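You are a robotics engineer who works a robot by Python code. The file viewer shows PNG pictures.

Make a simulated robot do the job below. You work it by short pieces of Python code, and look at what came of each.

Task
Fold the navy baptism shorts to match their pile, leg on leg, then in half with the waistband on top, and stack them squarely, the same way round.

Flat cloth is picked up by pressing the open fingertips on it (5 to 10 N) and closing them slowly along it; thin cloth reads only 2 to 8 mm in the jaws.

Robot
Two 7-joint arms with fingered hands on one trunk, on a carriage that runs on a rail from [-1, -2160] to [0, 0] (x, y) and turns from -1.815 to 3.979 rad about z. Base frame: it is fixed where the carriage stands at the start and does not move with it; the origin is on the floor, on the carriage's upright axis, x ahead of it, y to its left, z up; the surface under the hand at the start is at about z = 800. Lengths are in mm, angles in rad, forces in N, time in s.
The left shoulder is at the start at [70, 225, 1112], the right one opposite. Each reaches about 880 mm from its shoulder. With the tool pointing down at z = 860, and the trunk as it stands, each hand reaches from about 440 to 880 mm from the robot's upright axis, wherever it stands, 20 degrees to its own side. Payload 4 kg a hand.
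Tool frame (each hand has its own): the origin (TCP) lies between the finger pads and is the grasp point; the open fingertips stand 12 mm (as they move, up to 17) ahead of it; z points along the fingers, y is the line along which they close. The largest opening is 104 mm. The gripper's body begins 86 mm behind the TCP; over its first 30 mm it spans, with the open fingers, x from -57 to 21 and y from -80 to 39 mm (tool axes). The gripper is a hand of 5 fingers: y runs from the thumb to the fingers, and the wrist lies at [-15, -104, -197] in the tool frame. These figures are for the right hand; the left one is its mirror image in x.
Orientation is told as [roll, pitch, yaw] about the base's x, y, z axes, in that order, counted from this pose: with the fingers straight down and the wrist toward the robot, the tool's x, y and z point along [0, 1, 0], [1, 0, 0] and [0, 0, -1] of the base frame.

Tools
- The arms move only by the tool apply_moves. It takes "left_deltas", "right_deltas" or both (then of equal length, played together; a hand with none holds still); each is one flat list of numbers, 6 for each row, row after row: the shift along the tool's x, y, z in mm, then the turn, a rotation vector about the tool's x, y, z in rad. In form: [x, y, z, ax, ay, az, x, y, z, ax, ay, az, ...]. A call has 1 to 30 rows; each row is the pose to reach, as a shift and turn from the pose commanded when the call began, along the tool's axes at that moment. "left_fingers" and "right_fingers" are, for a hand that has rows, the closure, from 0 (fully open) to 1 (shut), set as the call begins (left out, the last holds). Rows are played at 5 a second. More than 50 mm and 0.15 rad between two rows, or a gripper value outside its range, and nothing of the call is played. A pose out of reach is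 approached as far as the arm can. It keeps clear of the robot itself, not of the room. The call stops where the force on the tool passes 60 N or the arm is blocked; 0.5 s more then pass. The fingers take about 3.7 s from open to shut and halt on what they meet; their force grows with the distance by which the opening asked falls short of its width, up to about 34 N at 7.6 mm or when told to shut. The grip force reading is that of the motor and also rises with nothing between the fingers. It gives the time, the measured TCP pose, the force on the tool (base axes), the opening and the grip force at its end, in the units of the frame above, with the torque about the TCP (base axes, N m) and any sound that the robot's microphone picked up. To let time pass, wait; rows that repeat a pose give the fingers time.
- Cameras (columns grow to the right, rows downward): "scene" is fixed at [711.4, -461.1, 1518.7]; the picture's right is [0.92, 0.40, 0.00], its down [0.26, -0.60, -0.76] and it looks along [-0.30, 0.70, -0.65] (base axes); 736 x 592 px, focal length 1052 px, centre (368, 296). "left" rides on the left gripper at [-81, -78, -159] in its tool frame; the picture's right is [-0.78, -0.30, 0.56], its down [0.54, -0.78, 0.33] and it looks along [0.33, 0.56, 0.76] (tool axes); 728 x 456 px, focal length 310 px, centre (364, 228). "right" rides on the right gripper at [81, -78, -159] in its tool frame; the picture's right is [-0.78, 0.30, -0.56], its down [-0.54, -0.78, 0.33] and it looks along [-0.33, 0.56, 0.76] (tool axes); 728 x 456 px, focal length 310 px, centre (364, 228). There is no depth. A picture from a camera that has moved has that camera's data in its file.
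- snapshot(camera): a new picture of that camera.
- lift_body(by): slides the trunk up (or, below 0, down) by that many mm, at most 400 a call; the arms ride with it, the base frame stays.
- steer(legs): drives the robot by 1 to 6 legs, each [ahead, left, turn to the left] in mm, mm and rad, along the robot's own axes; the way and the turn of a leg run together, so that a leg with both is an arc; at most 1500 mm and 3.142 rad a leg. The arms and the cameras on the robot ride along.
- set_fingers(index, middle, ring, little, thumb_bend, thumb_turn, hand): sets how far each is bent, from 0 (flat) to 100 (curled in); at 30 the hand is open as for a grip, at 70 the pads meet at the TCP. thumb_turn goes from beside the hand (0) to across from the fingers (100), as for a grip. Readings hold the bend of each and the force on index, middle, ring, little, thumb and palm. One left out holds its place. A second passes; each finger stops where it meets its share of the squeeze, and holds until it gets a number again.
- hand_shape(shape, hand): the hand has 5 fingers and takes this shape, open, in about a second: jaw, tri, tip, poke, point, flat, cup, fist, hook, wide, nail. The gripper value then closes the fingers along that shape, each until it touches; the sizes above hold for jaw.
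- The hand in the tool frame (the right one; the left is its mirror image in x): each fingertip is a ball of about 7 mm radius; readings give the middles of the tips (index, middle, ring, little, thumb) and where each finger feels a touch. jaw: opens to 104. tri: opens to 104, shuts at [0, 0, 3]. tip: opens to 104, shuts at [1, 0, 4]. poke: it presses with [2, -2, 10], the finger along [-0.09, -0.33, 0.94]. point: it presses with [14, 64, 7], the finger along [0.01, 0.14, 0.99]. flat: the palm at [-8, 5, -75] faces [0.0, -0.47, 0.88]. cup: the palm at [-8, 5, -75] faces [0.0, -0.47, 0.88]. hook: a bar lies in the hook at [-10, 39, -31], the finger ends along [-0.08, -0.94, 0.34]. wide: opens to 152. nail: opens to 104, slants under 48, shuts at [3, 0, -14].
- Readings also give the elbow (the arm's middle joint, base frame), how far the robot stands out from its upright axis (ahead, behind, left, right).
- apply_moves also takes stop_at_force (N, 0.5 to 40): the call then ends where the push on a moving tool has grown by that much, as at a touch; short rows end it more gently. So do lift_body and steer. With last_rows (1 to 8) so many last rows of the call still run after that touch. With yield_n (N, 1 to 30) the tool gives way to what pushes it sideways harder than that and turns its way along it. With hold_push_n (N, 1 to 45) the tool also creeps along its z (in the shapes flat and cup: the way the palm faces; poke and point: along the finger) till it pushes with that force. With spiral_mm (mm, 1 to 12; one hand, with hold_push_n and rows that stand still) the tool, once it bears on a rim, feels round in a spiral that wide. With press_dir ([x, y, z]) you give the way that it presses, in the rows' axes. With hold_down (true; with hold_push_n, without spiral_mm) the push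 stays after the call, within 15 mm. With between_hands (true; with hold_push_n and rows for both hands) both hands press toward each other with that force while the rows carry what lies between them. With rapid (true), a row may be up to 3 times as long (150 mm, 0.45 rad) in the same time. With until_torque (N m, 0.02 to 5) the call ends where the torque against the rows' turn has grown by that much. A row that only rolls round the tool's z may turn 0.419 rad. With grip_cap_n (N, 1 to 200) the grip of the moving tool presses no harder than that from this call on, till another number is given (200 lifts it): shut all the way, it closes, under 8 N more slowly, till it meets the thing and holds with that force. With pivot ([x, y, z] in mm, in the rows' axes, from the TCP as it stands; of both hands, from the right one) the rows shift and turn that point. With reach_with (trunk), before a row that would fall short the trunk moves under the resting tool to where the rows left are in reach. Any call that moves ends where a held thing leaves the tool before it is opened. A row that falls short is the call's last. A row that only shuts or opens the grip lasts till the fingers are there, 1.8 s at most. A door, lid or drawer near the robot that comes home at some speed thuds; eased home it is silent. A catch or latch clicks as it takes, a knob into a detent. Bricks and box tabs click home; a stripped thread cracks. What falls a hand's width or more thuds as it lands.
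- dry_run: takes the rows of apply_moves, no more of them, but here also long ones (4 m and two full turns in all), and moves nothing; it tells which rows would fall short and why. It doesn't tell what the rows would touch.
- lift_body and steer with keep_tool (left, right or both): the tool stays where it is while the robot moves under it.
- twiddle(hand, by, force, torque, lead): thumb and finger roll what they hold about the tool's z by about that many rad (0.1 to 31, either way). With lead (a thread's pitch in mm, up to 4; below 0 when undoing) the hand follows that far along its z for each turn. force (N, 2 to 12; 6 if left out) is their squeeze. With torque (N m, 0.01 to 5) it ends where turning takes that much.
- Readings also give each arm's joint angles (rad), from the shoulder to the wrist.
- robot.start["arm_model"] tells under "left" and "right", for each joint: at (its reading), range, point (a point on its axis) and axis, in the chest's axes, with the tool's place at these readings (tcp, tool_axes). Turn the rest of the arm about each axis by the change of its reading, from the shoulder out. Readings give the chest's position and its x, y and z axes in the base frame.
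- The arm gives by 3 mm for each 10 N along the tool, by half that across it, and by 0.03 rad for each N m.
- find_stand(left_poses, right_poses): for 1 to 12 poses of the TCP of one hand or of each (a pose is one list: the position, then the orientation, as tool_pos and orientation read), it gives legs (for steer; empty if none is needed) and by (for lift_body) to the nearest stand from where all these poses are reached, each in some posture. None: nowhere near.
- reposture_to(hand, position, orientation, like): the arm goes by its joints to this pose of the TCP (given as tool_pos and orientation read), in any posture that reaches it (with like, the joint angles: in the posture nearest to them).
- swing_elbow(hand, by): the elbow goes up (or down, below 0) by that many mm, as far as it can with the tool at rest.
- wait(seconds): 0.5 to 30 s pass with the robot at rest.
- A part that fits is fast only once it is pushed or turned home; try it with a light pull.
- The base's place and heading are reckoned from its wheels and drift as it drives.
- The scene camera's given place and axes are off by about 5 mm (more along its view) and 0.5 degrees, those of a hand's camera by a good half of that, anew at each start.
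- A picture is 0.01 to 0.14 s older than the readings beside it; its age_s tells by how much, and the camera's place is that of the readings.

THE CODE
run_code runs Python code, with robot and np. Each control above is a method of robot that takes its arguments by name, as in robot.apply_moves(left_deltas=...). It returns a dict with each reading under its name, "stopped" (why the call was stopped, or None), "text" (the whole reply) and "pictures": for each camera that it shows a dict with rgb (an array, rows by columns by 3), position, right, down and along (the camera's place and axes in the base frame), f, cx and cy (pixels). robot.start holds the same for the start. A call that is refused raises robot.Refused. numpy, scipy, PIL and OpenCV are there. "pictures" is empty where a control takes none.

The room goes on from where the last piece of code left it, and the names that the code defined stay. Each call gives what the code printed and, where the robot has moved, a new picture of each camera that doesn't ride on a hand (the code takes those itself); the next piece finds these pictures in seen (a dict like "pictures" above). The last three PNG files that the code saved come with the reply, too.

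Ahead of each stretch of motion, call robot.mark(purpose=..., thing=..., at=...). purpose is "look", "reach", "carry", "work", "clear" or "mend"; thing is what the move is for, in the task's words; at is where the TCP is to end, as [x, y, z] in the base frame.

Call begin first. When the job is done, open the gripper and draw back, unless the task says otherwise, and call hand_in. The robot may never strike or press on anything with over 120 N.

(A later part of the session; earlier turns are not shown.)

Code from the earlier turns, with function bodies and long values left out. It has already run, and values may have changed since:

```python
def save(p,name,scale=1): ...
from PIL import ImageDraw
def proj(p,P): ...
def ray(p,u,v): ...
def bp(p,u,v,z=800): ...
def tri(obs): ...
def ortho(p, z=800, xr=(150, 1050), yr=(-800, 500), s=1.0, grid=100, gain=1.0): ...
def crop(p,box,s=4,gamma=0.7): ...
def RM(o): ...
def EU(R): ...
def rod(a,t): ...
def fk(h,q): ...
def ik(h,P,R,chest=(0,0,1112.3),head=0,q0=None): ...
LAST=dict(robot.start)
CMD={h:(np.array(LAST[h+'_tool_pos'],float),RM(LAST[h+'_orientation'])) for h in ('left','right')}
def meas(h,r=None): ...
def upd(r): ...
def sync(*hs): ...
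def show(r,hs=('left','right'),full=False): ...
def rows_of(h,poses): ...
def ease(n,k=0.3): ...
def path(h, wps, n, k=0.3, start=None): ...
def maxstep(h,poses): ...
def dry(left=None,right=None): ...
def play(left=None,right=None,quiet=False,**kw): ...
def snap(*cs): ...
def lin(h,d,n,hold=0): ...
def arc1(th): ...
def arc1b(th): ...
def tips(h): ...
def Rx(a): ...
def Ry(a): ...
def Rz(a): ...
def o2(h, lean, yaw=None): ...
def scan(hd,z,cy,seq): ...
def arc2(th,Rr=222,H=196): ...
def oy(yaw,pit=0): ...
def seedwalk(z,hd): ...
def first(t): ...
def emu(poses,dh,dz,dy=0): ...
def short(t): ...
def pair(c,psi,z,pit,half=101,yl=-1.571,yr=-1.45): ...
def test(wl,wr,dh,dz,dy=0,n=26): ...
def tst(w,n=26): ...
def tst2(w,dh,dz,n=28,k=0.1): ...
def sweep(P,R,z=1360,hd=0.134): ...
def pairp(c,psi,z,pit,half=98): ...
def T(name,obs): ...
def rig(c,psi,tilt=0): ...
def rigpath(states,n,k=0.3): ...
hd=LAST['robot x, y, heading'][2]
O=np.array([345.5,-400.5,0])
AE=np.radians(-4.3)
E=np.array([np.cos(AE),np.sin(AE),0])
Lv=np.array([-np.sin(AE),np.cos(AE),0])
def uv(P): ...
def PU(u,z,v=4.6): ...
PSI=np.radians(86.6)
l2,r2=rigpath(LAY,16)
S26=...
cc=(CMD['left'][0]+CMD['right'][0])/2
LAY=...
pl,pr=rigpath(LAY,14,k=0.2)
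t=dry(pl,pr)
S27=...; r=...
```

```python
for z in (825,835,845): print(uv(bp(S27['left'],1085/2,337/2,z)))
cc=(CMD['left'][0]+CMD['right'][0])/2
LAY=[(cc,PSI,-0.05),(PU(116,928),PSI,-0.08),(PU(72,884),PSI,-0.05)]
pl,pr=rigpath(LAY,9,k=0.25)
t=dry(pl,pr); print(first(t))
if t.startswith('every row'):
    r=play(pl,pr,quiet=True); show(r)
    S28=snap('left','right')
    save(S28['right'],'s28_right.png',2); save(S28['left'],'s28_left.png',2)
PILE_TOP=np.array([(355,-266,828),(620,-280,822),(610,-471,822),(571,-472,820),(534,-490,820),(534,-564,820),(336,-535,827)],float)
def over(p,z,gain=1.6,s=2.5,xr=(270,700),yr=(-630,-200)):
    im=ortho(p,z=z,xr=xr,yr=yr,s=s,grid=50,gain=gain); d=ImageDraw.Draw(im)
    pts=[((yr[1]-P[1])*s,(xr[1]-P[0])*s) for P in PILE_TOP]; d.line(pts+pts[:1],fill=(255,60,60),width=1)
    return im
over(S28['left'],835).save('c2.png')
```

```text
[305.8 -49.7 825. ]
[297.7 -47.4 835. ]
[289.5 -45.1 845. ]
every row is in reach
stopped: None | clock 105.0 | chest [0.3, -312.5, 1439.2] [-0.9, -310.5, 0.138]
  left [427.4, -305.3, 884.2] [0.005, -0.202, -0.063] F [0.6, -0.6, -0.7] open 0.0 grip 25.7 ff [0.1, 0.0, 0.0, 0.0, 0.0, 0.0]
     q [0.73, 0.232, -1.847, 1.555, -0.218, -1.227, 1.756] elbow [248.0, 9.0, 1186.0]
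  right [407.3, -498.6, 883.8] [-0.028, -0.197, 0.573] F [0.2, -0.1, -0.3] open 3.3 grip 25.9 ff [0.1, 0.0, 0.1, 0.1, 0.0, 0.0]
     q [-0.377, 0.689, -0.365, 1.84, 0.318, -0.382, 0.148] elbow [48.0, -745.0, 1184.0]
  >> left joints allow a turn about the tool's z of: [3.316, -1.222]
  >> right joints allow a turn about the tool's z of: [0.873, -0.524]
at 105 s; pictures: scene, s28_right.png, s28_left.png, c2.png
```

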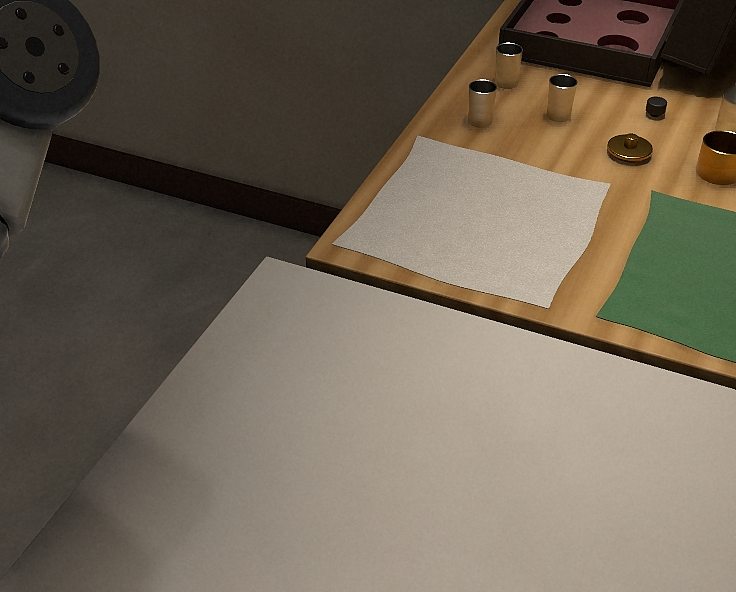

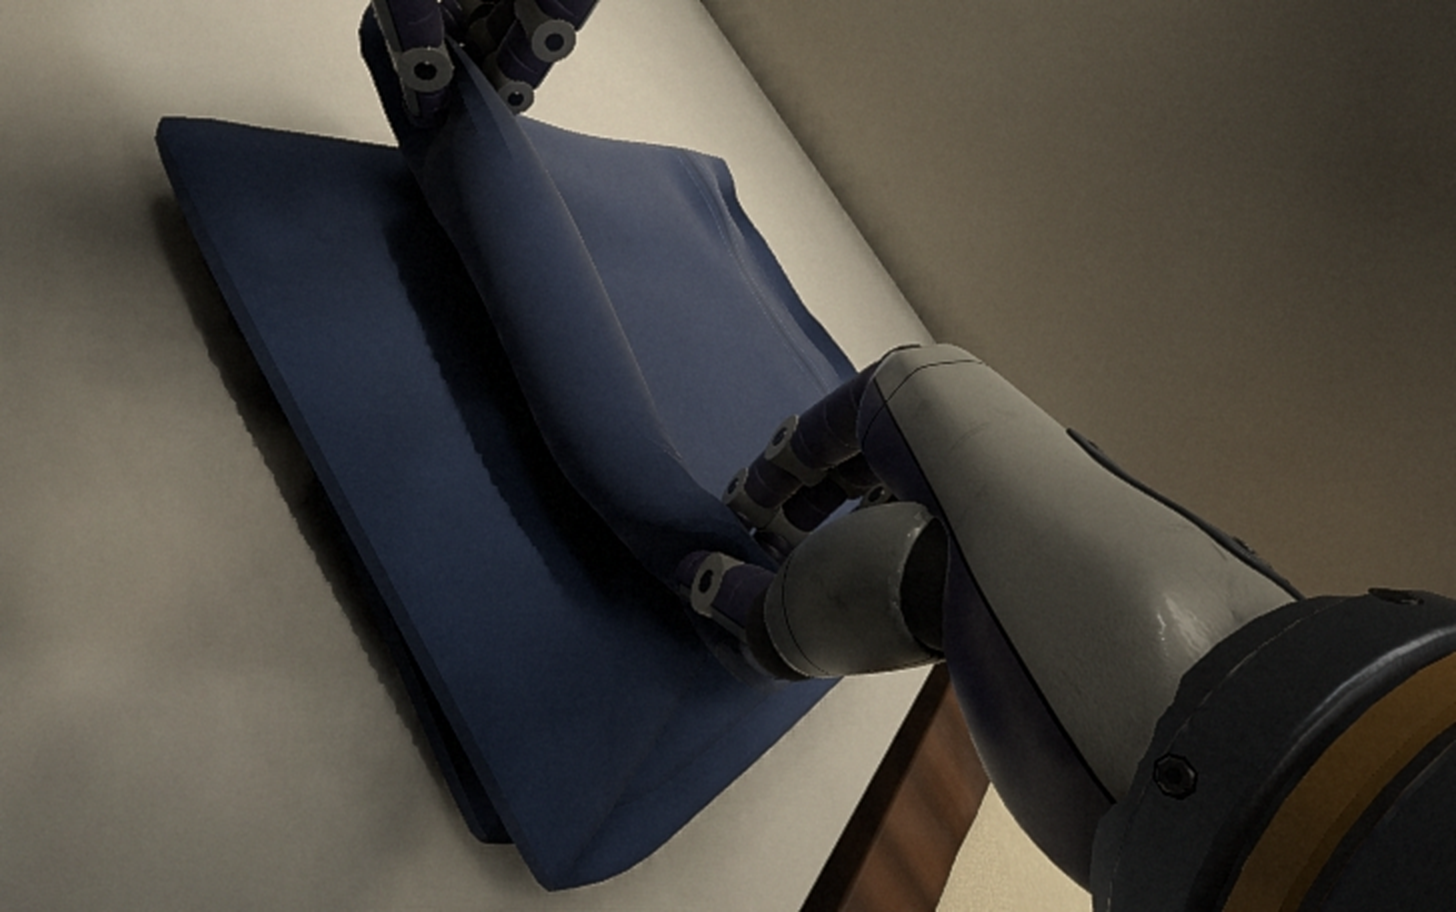

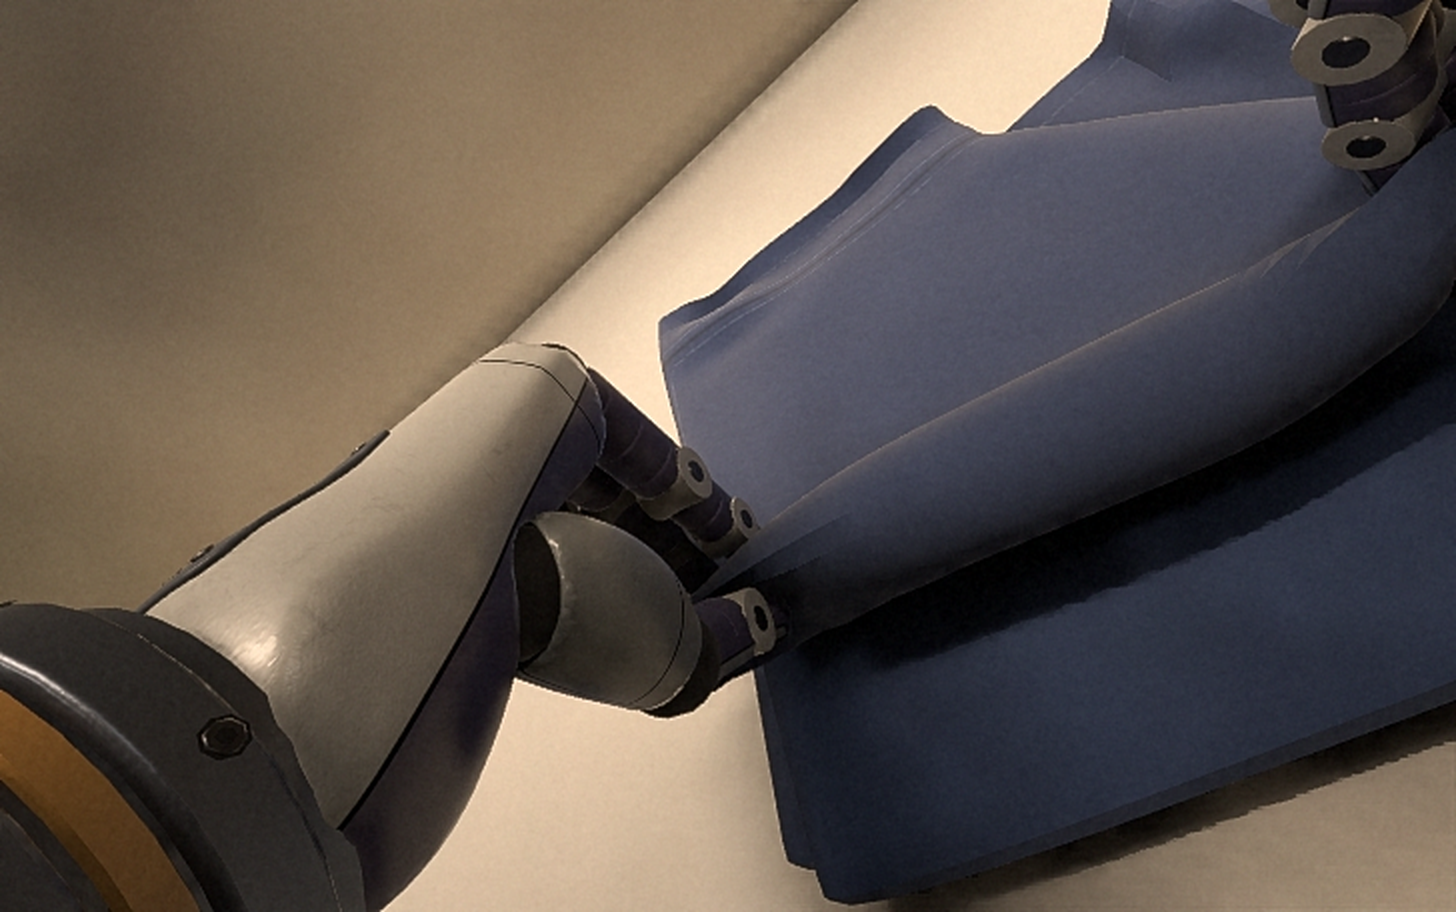

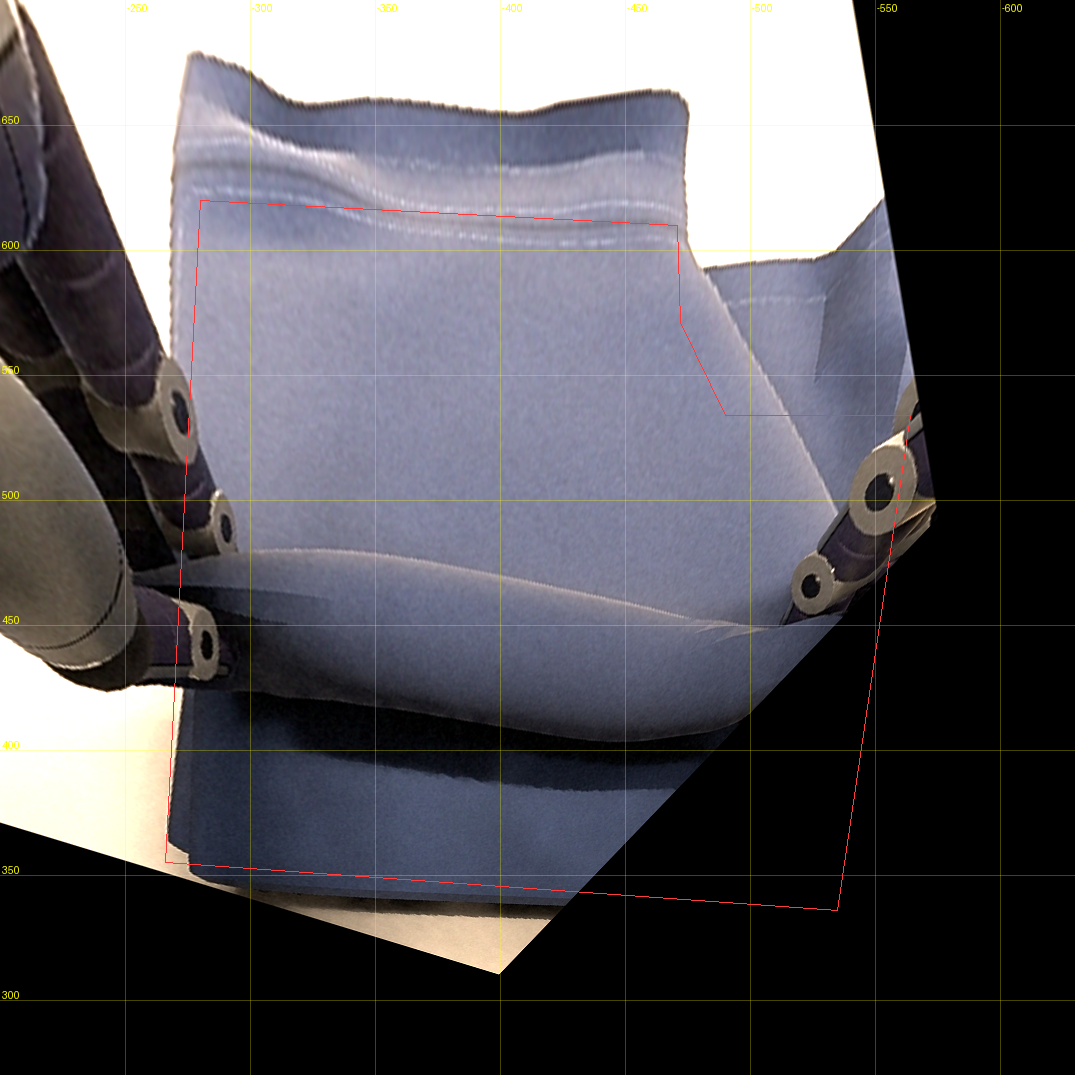

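```python
import inspect
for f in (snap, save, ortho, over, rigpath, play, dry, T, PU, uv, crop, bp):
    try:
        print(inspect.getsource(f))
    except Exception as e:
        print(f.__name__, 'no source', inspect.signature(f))
print(CMD)
S29 = snap('left','right','scene')
print(type(S29), S29.keys() if hasattr(S29,'keys') else len(S29))
```

```text
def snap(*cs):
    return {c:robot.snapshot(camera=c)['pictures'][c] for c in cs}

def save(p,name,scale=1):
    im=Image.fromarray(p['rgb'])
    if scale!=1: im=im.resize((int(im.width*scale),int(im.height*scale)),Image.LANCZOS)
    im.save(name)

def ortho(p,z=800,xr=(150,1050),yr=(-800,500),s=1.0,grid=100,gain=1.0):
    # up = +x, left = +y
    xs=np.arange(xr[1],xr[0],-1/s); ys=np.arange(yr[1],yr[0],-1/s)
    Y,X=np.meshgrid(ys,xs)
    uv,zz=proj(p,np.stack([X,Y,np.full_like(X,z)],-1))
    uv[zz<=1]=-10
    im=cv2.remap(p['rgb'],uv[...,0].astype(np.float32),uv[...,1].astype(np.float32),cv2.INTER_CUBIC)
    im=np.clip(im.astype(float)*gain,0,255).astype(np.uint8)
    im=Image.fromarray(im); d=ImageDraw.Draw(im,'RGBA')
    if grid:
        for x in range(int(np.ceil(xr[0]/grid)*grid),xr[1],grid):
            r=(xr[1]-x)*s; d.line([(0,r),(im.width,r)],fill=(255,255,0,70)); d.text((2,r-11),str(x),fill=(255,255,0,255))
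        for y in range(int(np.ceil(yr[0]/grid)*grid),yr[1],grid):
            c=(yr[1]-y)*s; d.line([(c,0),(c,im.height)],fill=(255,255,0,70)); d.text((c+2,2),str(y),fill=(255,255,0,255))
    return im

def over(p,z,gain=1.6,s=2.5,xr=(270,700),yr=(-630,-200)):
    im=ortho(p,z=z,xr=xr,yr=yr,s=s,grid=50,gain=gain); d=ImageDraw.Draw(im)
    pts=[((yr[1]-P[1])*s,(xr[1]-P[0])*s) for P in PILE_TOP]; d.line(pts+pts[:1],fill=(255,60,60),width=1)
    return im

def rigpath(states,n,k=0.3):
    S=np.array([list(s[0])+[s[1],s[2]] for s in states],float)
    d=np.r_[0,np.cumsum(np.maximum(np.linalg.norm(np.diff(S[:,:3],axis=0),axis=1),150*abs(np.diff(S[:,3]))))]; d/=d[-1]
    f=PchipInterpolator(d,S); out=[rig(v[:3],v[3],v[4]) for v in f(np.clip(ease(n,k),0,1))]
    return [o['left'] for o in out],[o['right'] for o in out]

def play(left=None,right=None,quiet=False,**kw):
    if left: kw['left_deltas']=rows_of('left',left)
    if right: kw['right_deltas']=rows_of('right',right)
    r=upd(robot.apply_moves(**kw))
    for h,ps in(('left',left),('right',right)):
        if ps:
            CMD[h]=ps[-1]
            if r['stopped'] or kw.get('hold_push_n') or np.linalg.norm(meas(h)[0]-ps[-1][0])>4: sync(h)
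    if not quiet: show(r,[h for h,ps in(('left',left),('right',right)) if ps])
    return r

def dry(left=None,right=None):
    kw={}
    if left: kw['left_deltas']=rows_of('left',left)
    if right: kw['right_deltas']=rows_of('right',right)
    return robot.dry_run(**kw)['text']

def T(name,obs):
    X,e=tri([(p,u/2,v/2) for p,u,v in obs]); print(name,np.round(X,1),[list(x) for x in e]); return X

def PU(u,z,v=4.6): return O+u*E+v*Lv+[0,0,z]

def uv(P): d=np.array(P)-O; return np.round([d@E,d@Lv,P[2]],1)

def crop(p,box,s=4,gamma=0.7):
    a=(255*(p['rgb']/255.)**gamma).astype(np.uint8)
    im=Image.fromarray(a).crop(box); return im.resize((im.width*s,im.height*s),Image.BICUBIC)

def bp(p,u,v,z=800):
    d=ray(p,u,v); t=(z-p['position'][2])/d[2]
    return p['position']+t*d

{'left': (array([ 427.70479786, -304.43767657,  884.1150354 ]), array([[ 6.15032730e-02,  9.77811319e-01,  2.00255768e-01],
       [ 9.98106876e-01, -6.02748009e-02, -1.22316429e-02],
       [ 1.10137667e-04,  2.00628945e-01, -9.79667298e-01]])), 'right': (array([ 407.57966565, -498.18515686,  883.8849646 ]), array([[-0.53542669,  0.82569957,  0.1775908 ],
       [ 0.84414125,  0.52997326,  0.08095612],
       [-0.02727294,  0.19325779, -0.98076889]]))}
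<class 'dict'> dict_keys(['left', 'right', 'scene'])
at 105 s; pictures: none, as the robot has not moved
```

```python
crop(S29['left'],(0,0,728,456),2,0.7).save('l.png'); crop(S29['right'],(0,0,728,456),2,0.7).save('r.png')
over(S29['left'],840).save('o.png')
print(PSI, O,E,Lv, PILE_TOP)
```

```text
1.5114551322270893 [ 345.5 -400.5    0. ] [ 0.99718513 -0.07497873  0.        ] [0.07497873 0.99718513 0.        ] [[ 355. -266.  828.]
 [ 620. -280.  822.]
 [ 610. -471.  822.]
 [ 571. -472.  820.]
 [ 534. -490.  820.]
 [ 534. -564.  820.]
 [ 336. -535.  827.]]
at 105 s; pictures: l.png, r.png, o.png
```

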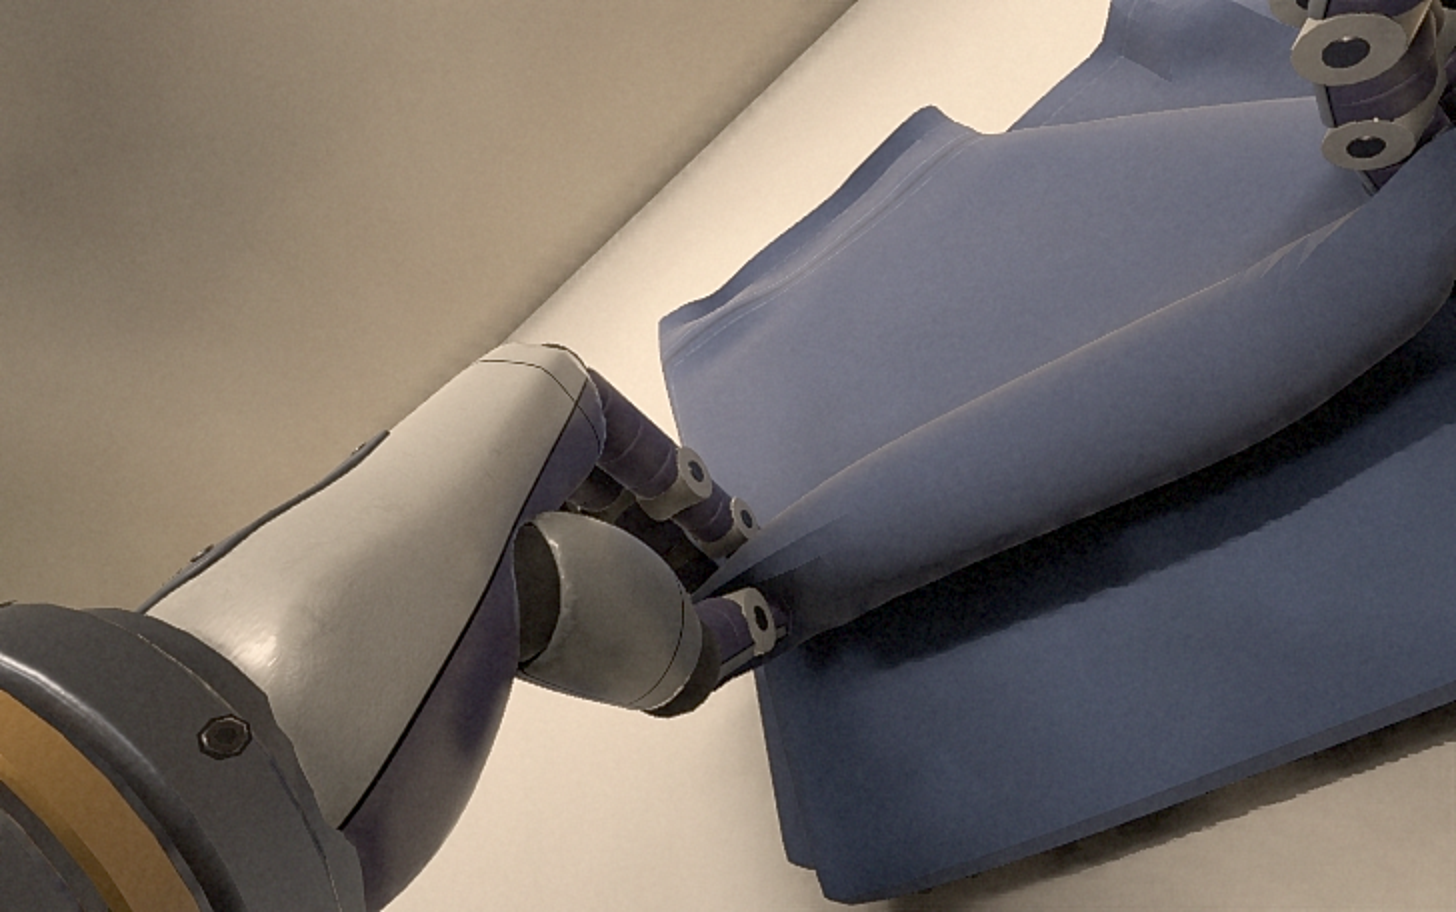

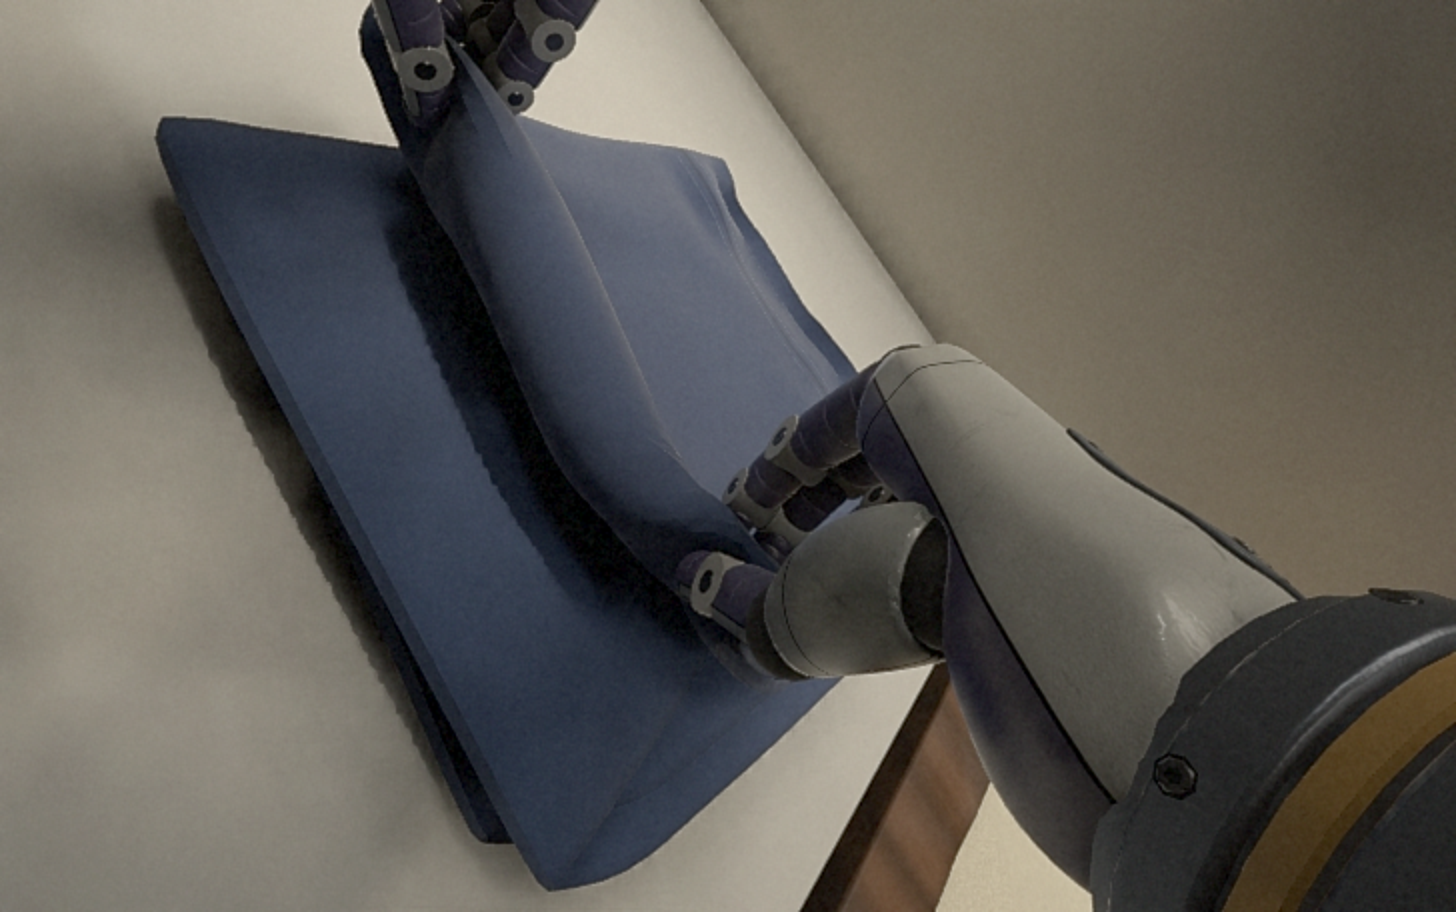

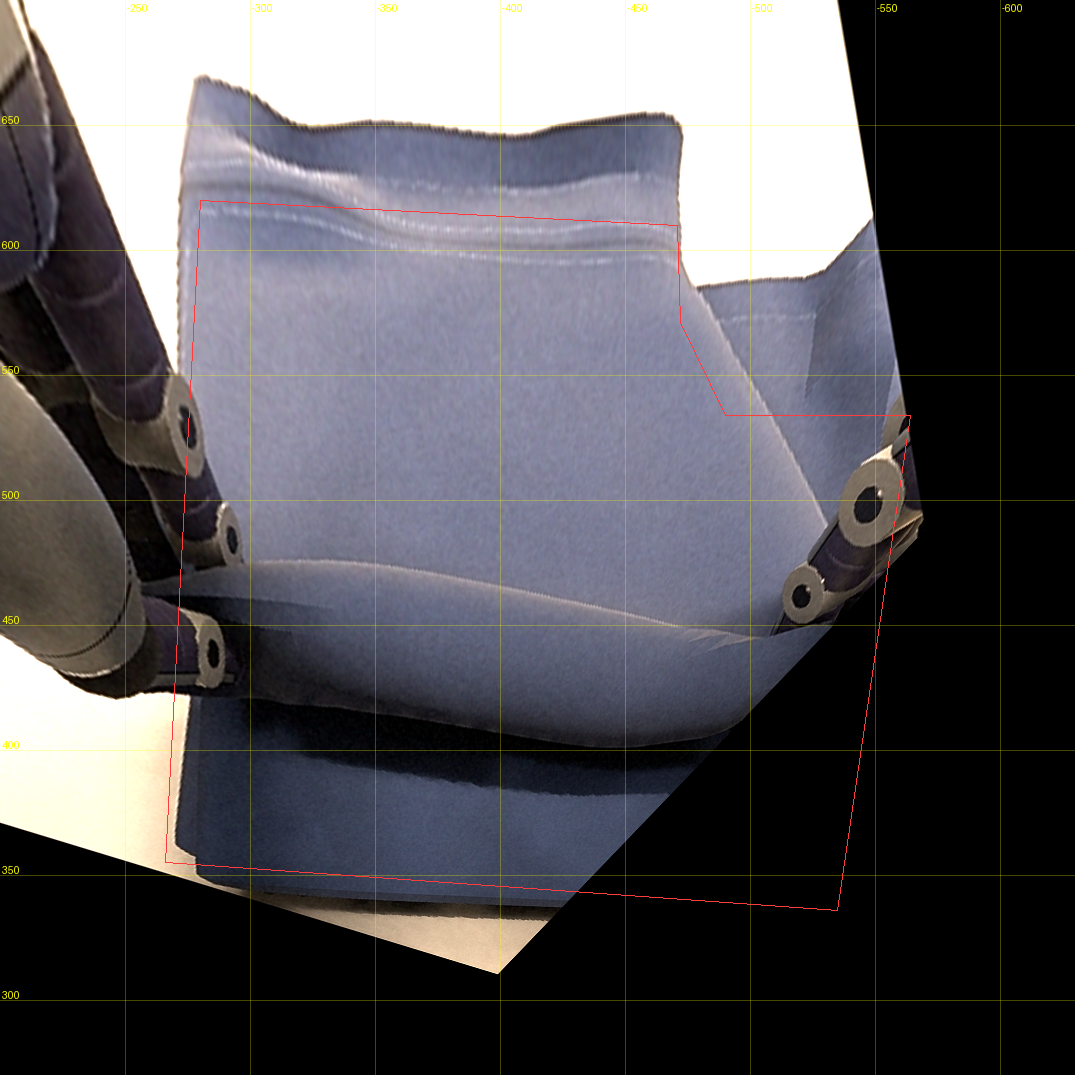

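```python
L,R=S29['left'],S29['right']
X=T('far-left',[(L,660,320),(R,724,159)]); print(uv(X))
X=T('pile near-left',[(L,788,860),(R,163,118)]); print(uv(X))
for z in (820,830,840,850):
    print(z,'right corner',uv(bp(L,932/2,106/2,z)),'mid edge',uv(bp(L,800/2,220/2,z)), 'mid edge R',uv(bp(R,790/2,280/2,z)),'hem',uv(bp(L,1050/2,95/2,z)))
crop(L,(300,20,580,230),5,0.7).save('a.png'); crop(R,(240,40,460,220),5,0.6).save('b.png')
print(tips('left'),tips('right'))
```

```text
far-left [ 645.1 -286.2  852.7] [[np.float64(-0.2), np.float64(-0.3)], [np.float64(-0.3), np.float64(0.2)]]
[290.2 136.5 852.7]
pile near-left [ 369.7 -247.5  803.2] [[np.float64(0.1), np.float64(4.3)], [np.float64(4.7), np.float64(1.3)]]
[ 12.6 154.4 803.2]
820 right corner [342.6 -56.4 820. ] mid edge [335.9  40.5 820. ] mid edge R [345.7  62.9 820. ] hem [276.5 -92.3 820. ]
830 right corner [324.2 -52.7 830. ] mid edge [317.9  39.4 830. ] mid edge R [325.2  55.4 830. ] hem [261.3 -86.9 830. ]
840 right corner [305.8 -49.1 840. ] mid edge [299.8  38.3 840. ] mid edge R [304.7  47.8 840. ] hem [246.2 -81.5 840. ]
850 right corner [287.5 -45.5 850. ] mid edge [281.7  37.1 850. ] mid edge R [284.2  40.3 850. ] hem [231.  -76.1 850. ]
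[[ 433.3 -312.1  880.9]
 [ 431.  -292.8  879.9]
 [ 430.2 -278.4  883.7]
 [ 429.8 -263.   896.4]
 [ 412.9 -306.4  878. ]] [[ 417.2 -489.4  882.6]
 [ 420.3 -504.5  882.4]
 [ 426.4 -519.9  885.8]
 [ 433.1 -532.5  897.4]
 [ 400.3 -495.9  880.9]]
at 105 s; pictures: a.png, b.png
```

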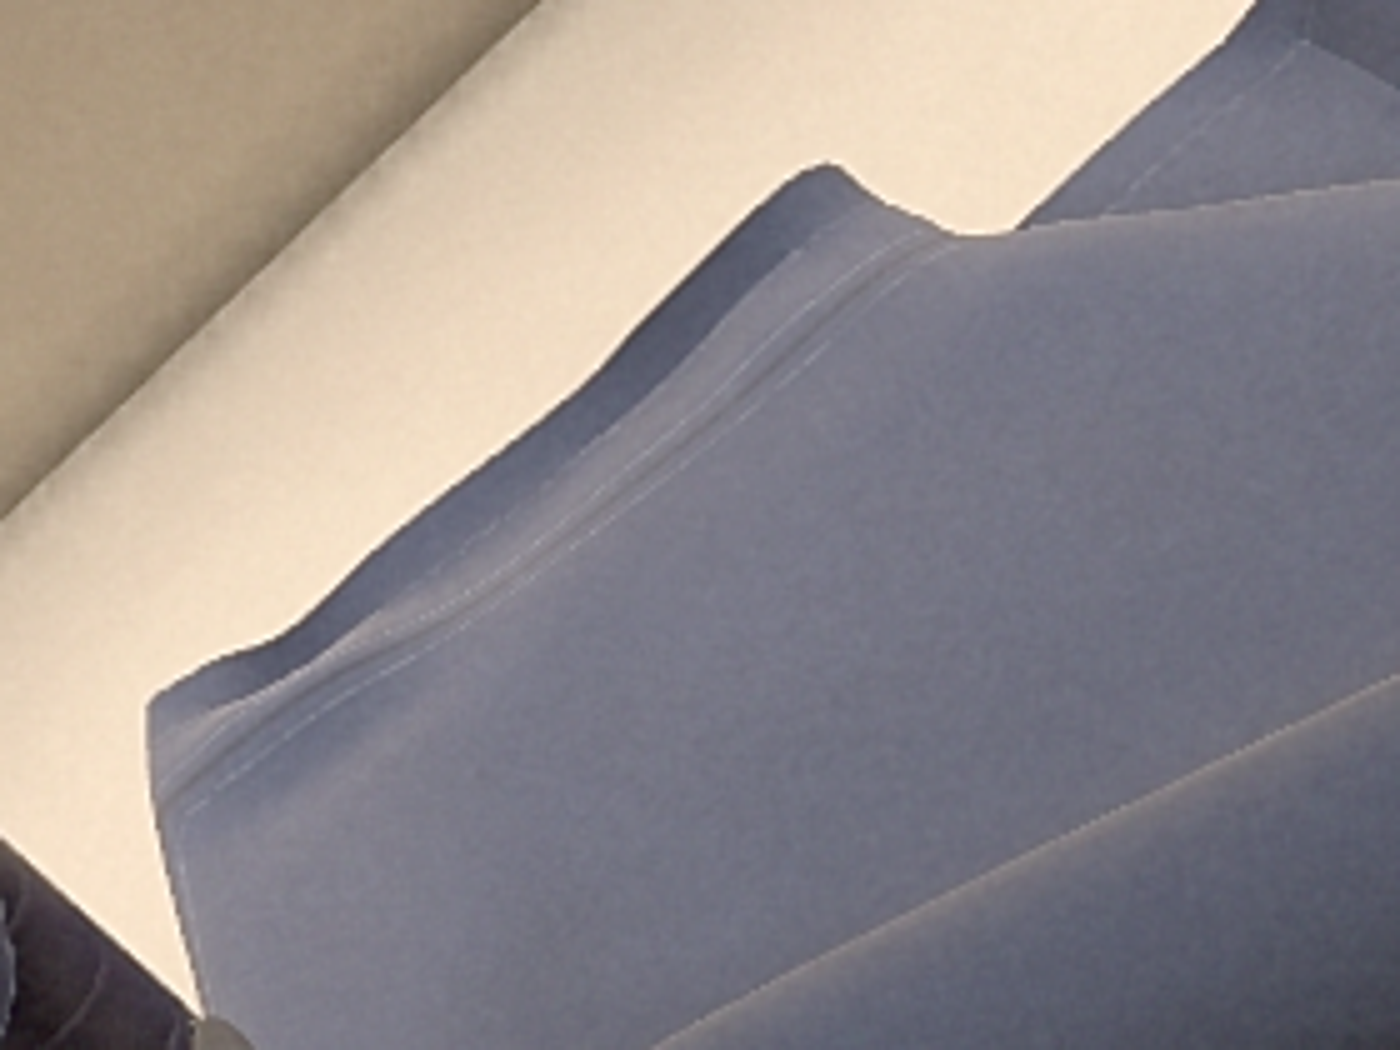

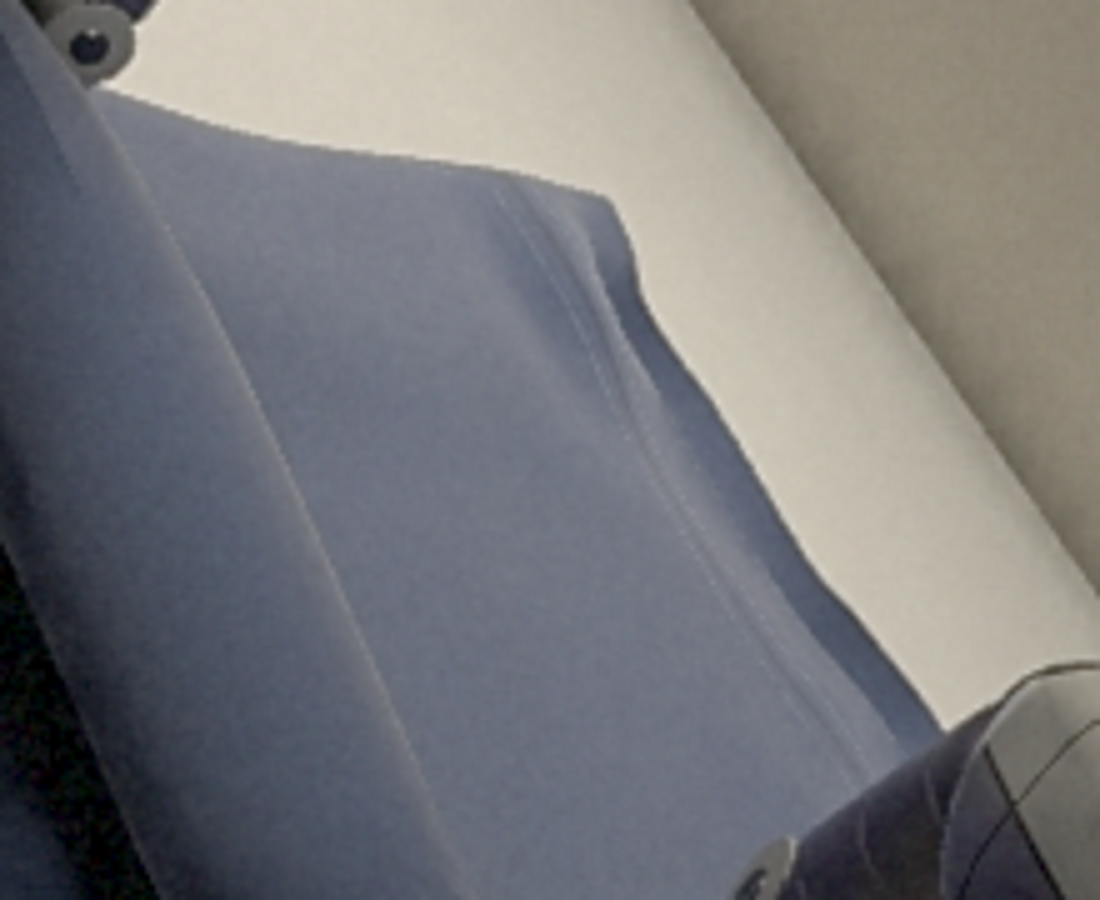

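```python
c0=(CMD['left'][0]+CMD['right'][0])/2
pl,pr=rigpath([(c0,PSI,-0.05),(PU(46,871),PSI,-0.03),(PU(31,855),PSI,0.0)],9,0.3)
t=dry(pl,pr); print(t[:600]); print(pl[-1][0],pr[-1][0],EU(pl[-1][1]),EU(pr[-1][1]))
```

```text
every row is in reach
left fingertips at the last pose, as now bent (base frame): [[392.0, -308.0, 851.0], [390.0, -289.0, 851.0], [389.0, -274.0, 854.0], [389.0, -260.0, 867.0], [372.0, -303.0, 850.0]]
right fingertips at the last pose, as now bent (base frame): [[376.0, -486.0, 853.0], [380.0, -501.0, 853.0], [385.0, -516.0, 856.0], [393.0, -530.0, 868.0], [359.0, -493.0, 852.0]]
[ 386.82058269 -301.36357107  854.9       ] [ 366.69469987 -495.11100677  855.1       ] [ 6.93889390e-18 -1.52000000e-01 -6.15448678e-02] [ 0.002      -0.154       0.56545513]
at 105 s; pictures: scene
```

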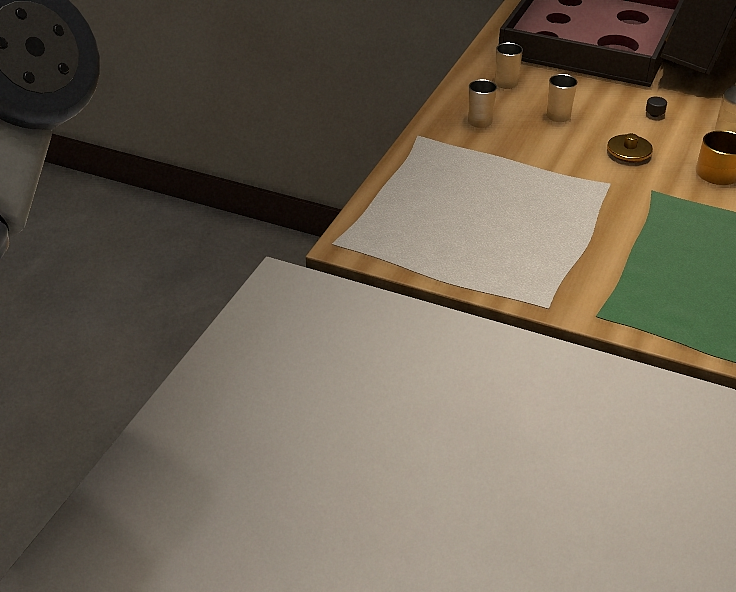

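```python
robot.mark(purpose='carry',thing='navy baptism shorts',at=[float(x) for x in pl[-1][0]])
r=play(pl,pr)
S30=snap('left','right')
crop(S30['left'],(0,0,728,456),2,0.7).save('l.png'); crop(S30['right'],(0,0,728,456),2,0.7).save('r.png')
over(S30['left'],845).save('o.png')
```

```text
stopped: None | clock 107.1 | chest [-0.2, -312.4, 1440.1] [-0.9, -310.5, 0.138]
  left [387.3, -302.1, 856.6] [0.0, -0.159, -0.065] F [1.5, -1.1, 2.8] open 0.0 grip 26.2 ff [0.0, 0.0, 0.0, 0.0, 0.1, 0.1]
     q [0.663, 0.243, -1.878, 1.548, -0.253, -1.225, 1.792] elbow [230.0, 10.0, 1173.0]
  right [366.8, -495.5, 855.8] [-0.002, -0.161, 0.569] F [2.0, 0.2, 1.4] open 3.3 grip 25.9 ff [0.0, 0.0, 0.1, 0.1, 0.1, 0.0]
     q [-0.445, 0.653, -0.374, 1.805, 0.284, -0.335, 0.141] elbow [26.0, -738.0, 1184.0]
  >> left joints allow a turn about the tool's z of: [3.316, -1.222]
  >> right joints allow a turn about the tool's z of: [0.698, -0.524]
at 107 s; pictures: scene, l.png, r.png, o.png
```

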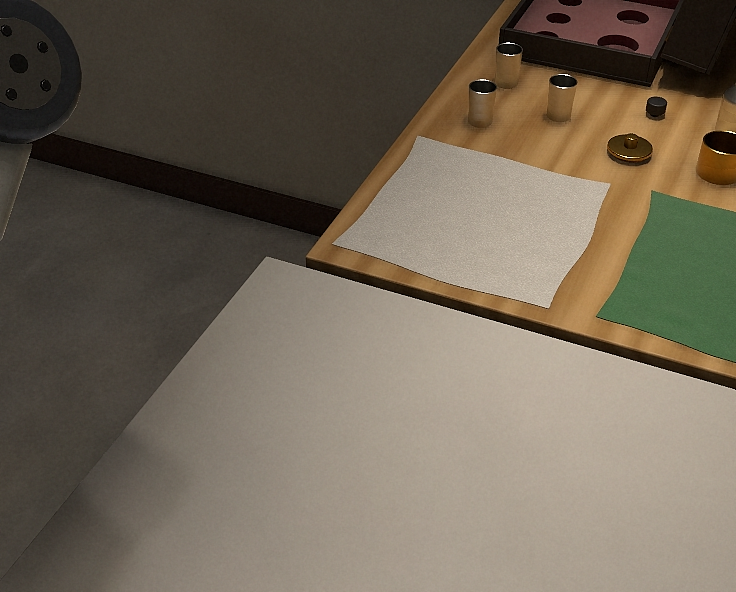

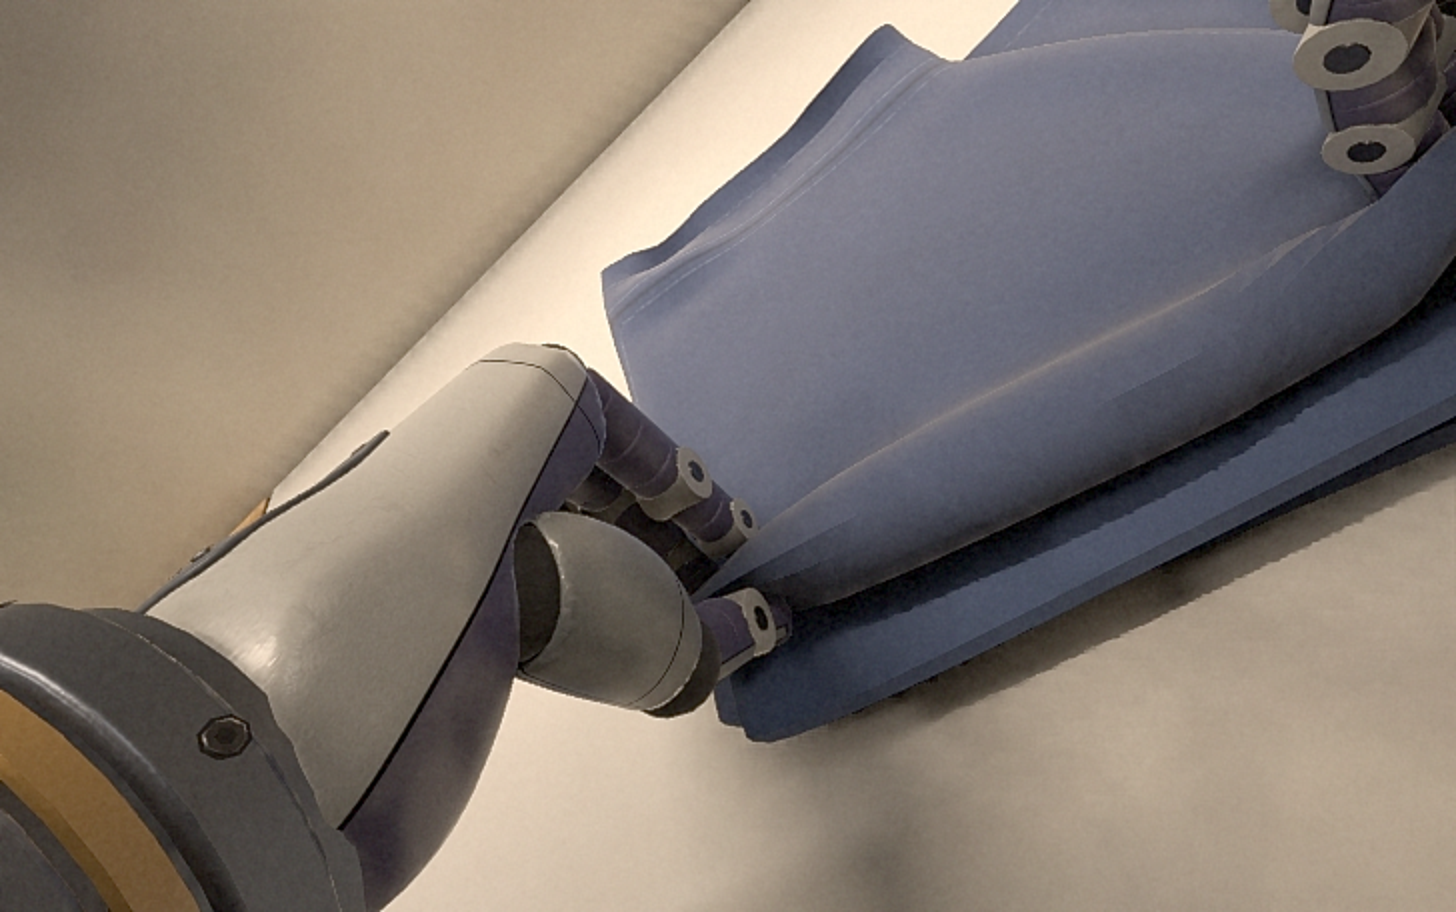

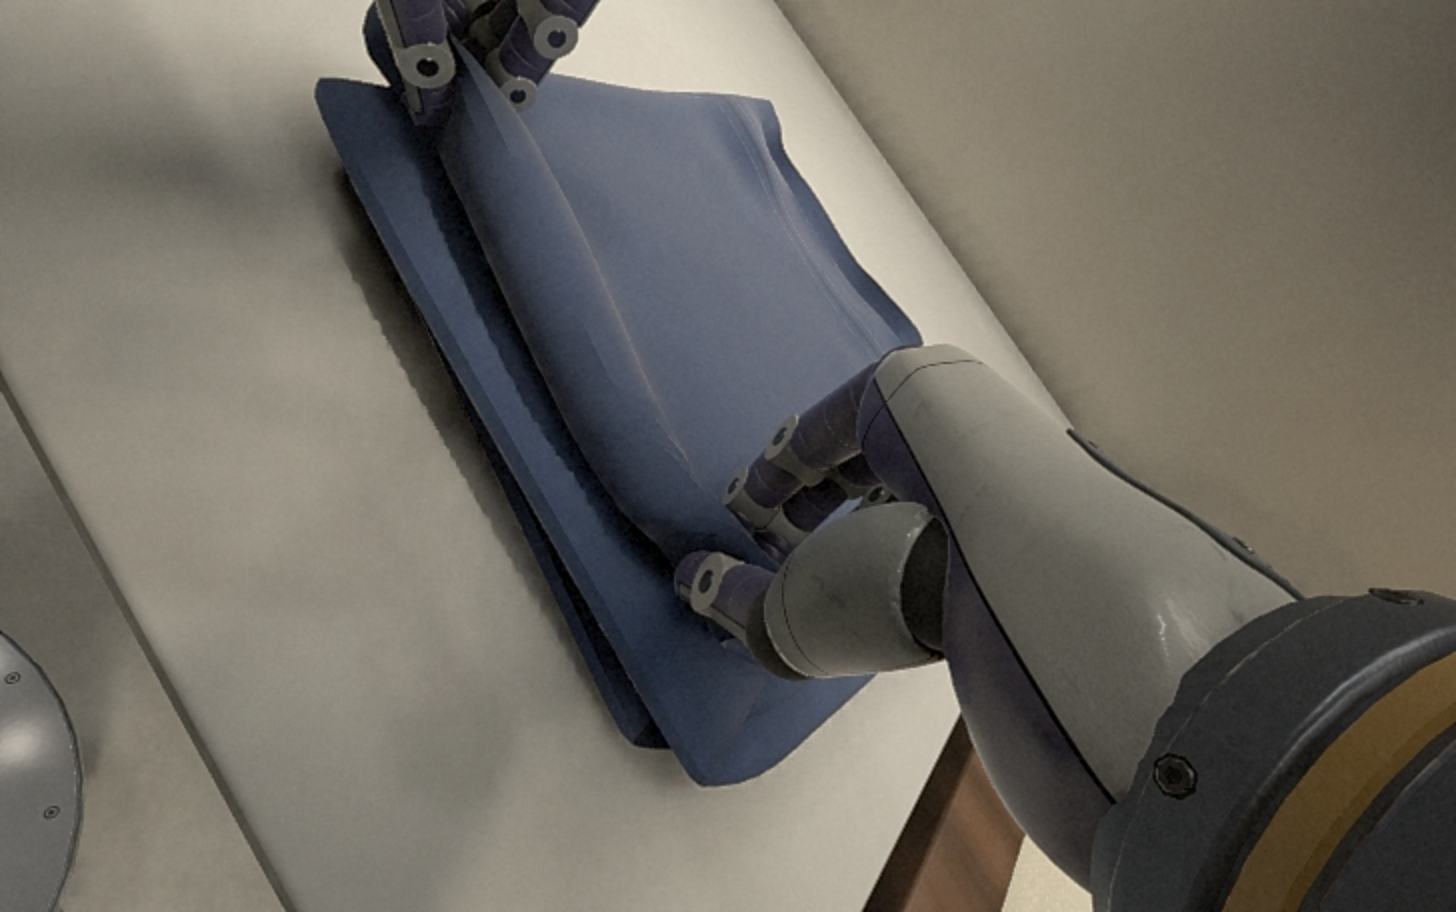

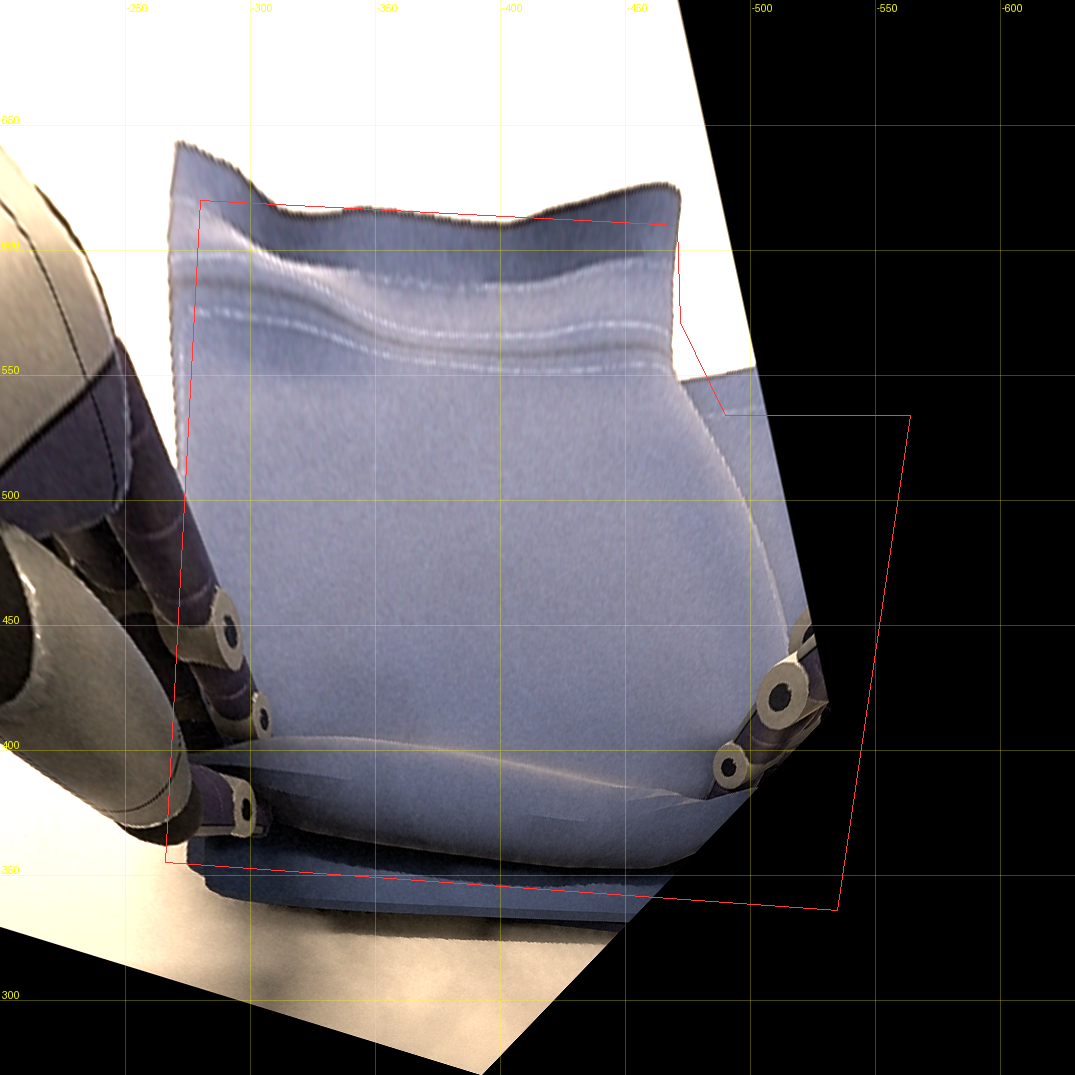

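```python
L,R=S30['left'],S30['right']
X=T('far-left',[(L,602,272),(R,771,101)]); print(uv(X))
X=T('far-right',[(L,889,24),(R,921,340)]); print(uv(X))
for z in (830,835,840,845,850,855):
    print(z,'apex L',uv(bp(L,1100/2,482/2,z)),'apex R',uv(bp(R,520/2,320/2,z)),'pile L',uv(bp(L,1150/2,572/2,z-15)),'hem',uv(bp(L,990/2,30/2,z)))
crop(R,(140,0,400,400),3,0.55).save('b.png'); crop(L,(320,60,728,400),3,0.6).save('a.png')
```

```text
far-left [ 608.8 -280.5  859.6] [[np.float64(-0.3), np.float64(-0.4)], [np.float64(-0.4), np.float64(0.2)]]
[253.6 139.4 859.6]
far-right [ 574.4 -459.3  866. ] [[np.float64(0.0), np.float64(0.1)], [np.float64(0.1), np.float64(-0.0)]]
[232.7 -41.5 866. ]
830 apex L [ 18.2   2.4 830. ] apex R [ 25.7  19.3 830. ] pile L [ -3.   5. 815.] hem [238.  -79.2 830. ]
835 apex L [ 15.7   2.9 835. ] apex R [ 21.9  16.1 835. ] pile L [ -4.7   5.4 820. ] hem [229.1 -76.4 835. ]
840 apex L [ 13.2   3.4 840. ] apex R [ 18.1  12.9 840. ] pile L [ -6.4   5.7 825. ] hem [220.2 -73.5 840. ]
845 apex L [ 10.7   3.9 845. ] apex R [ 14.3   9.7 845. ] pile L [ -8.1   6.1 830. ] hem [211.3 -70.6 845. ]
850 apex L [  8.2   4.4 850. ] apex R [ 10.5   6.4 850. ] pile L [ -9.9   6.5 835. ] hem [202.4 -67.8 850. ]
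855 apex L [  5.7   4.9 855. ] apex R [  6.7   3.2 855. ] pile L [-11.6   6.9 840. ] hem [193.5 -64.9 855. ]
at 107 s; pictures: b.png, a.png
```

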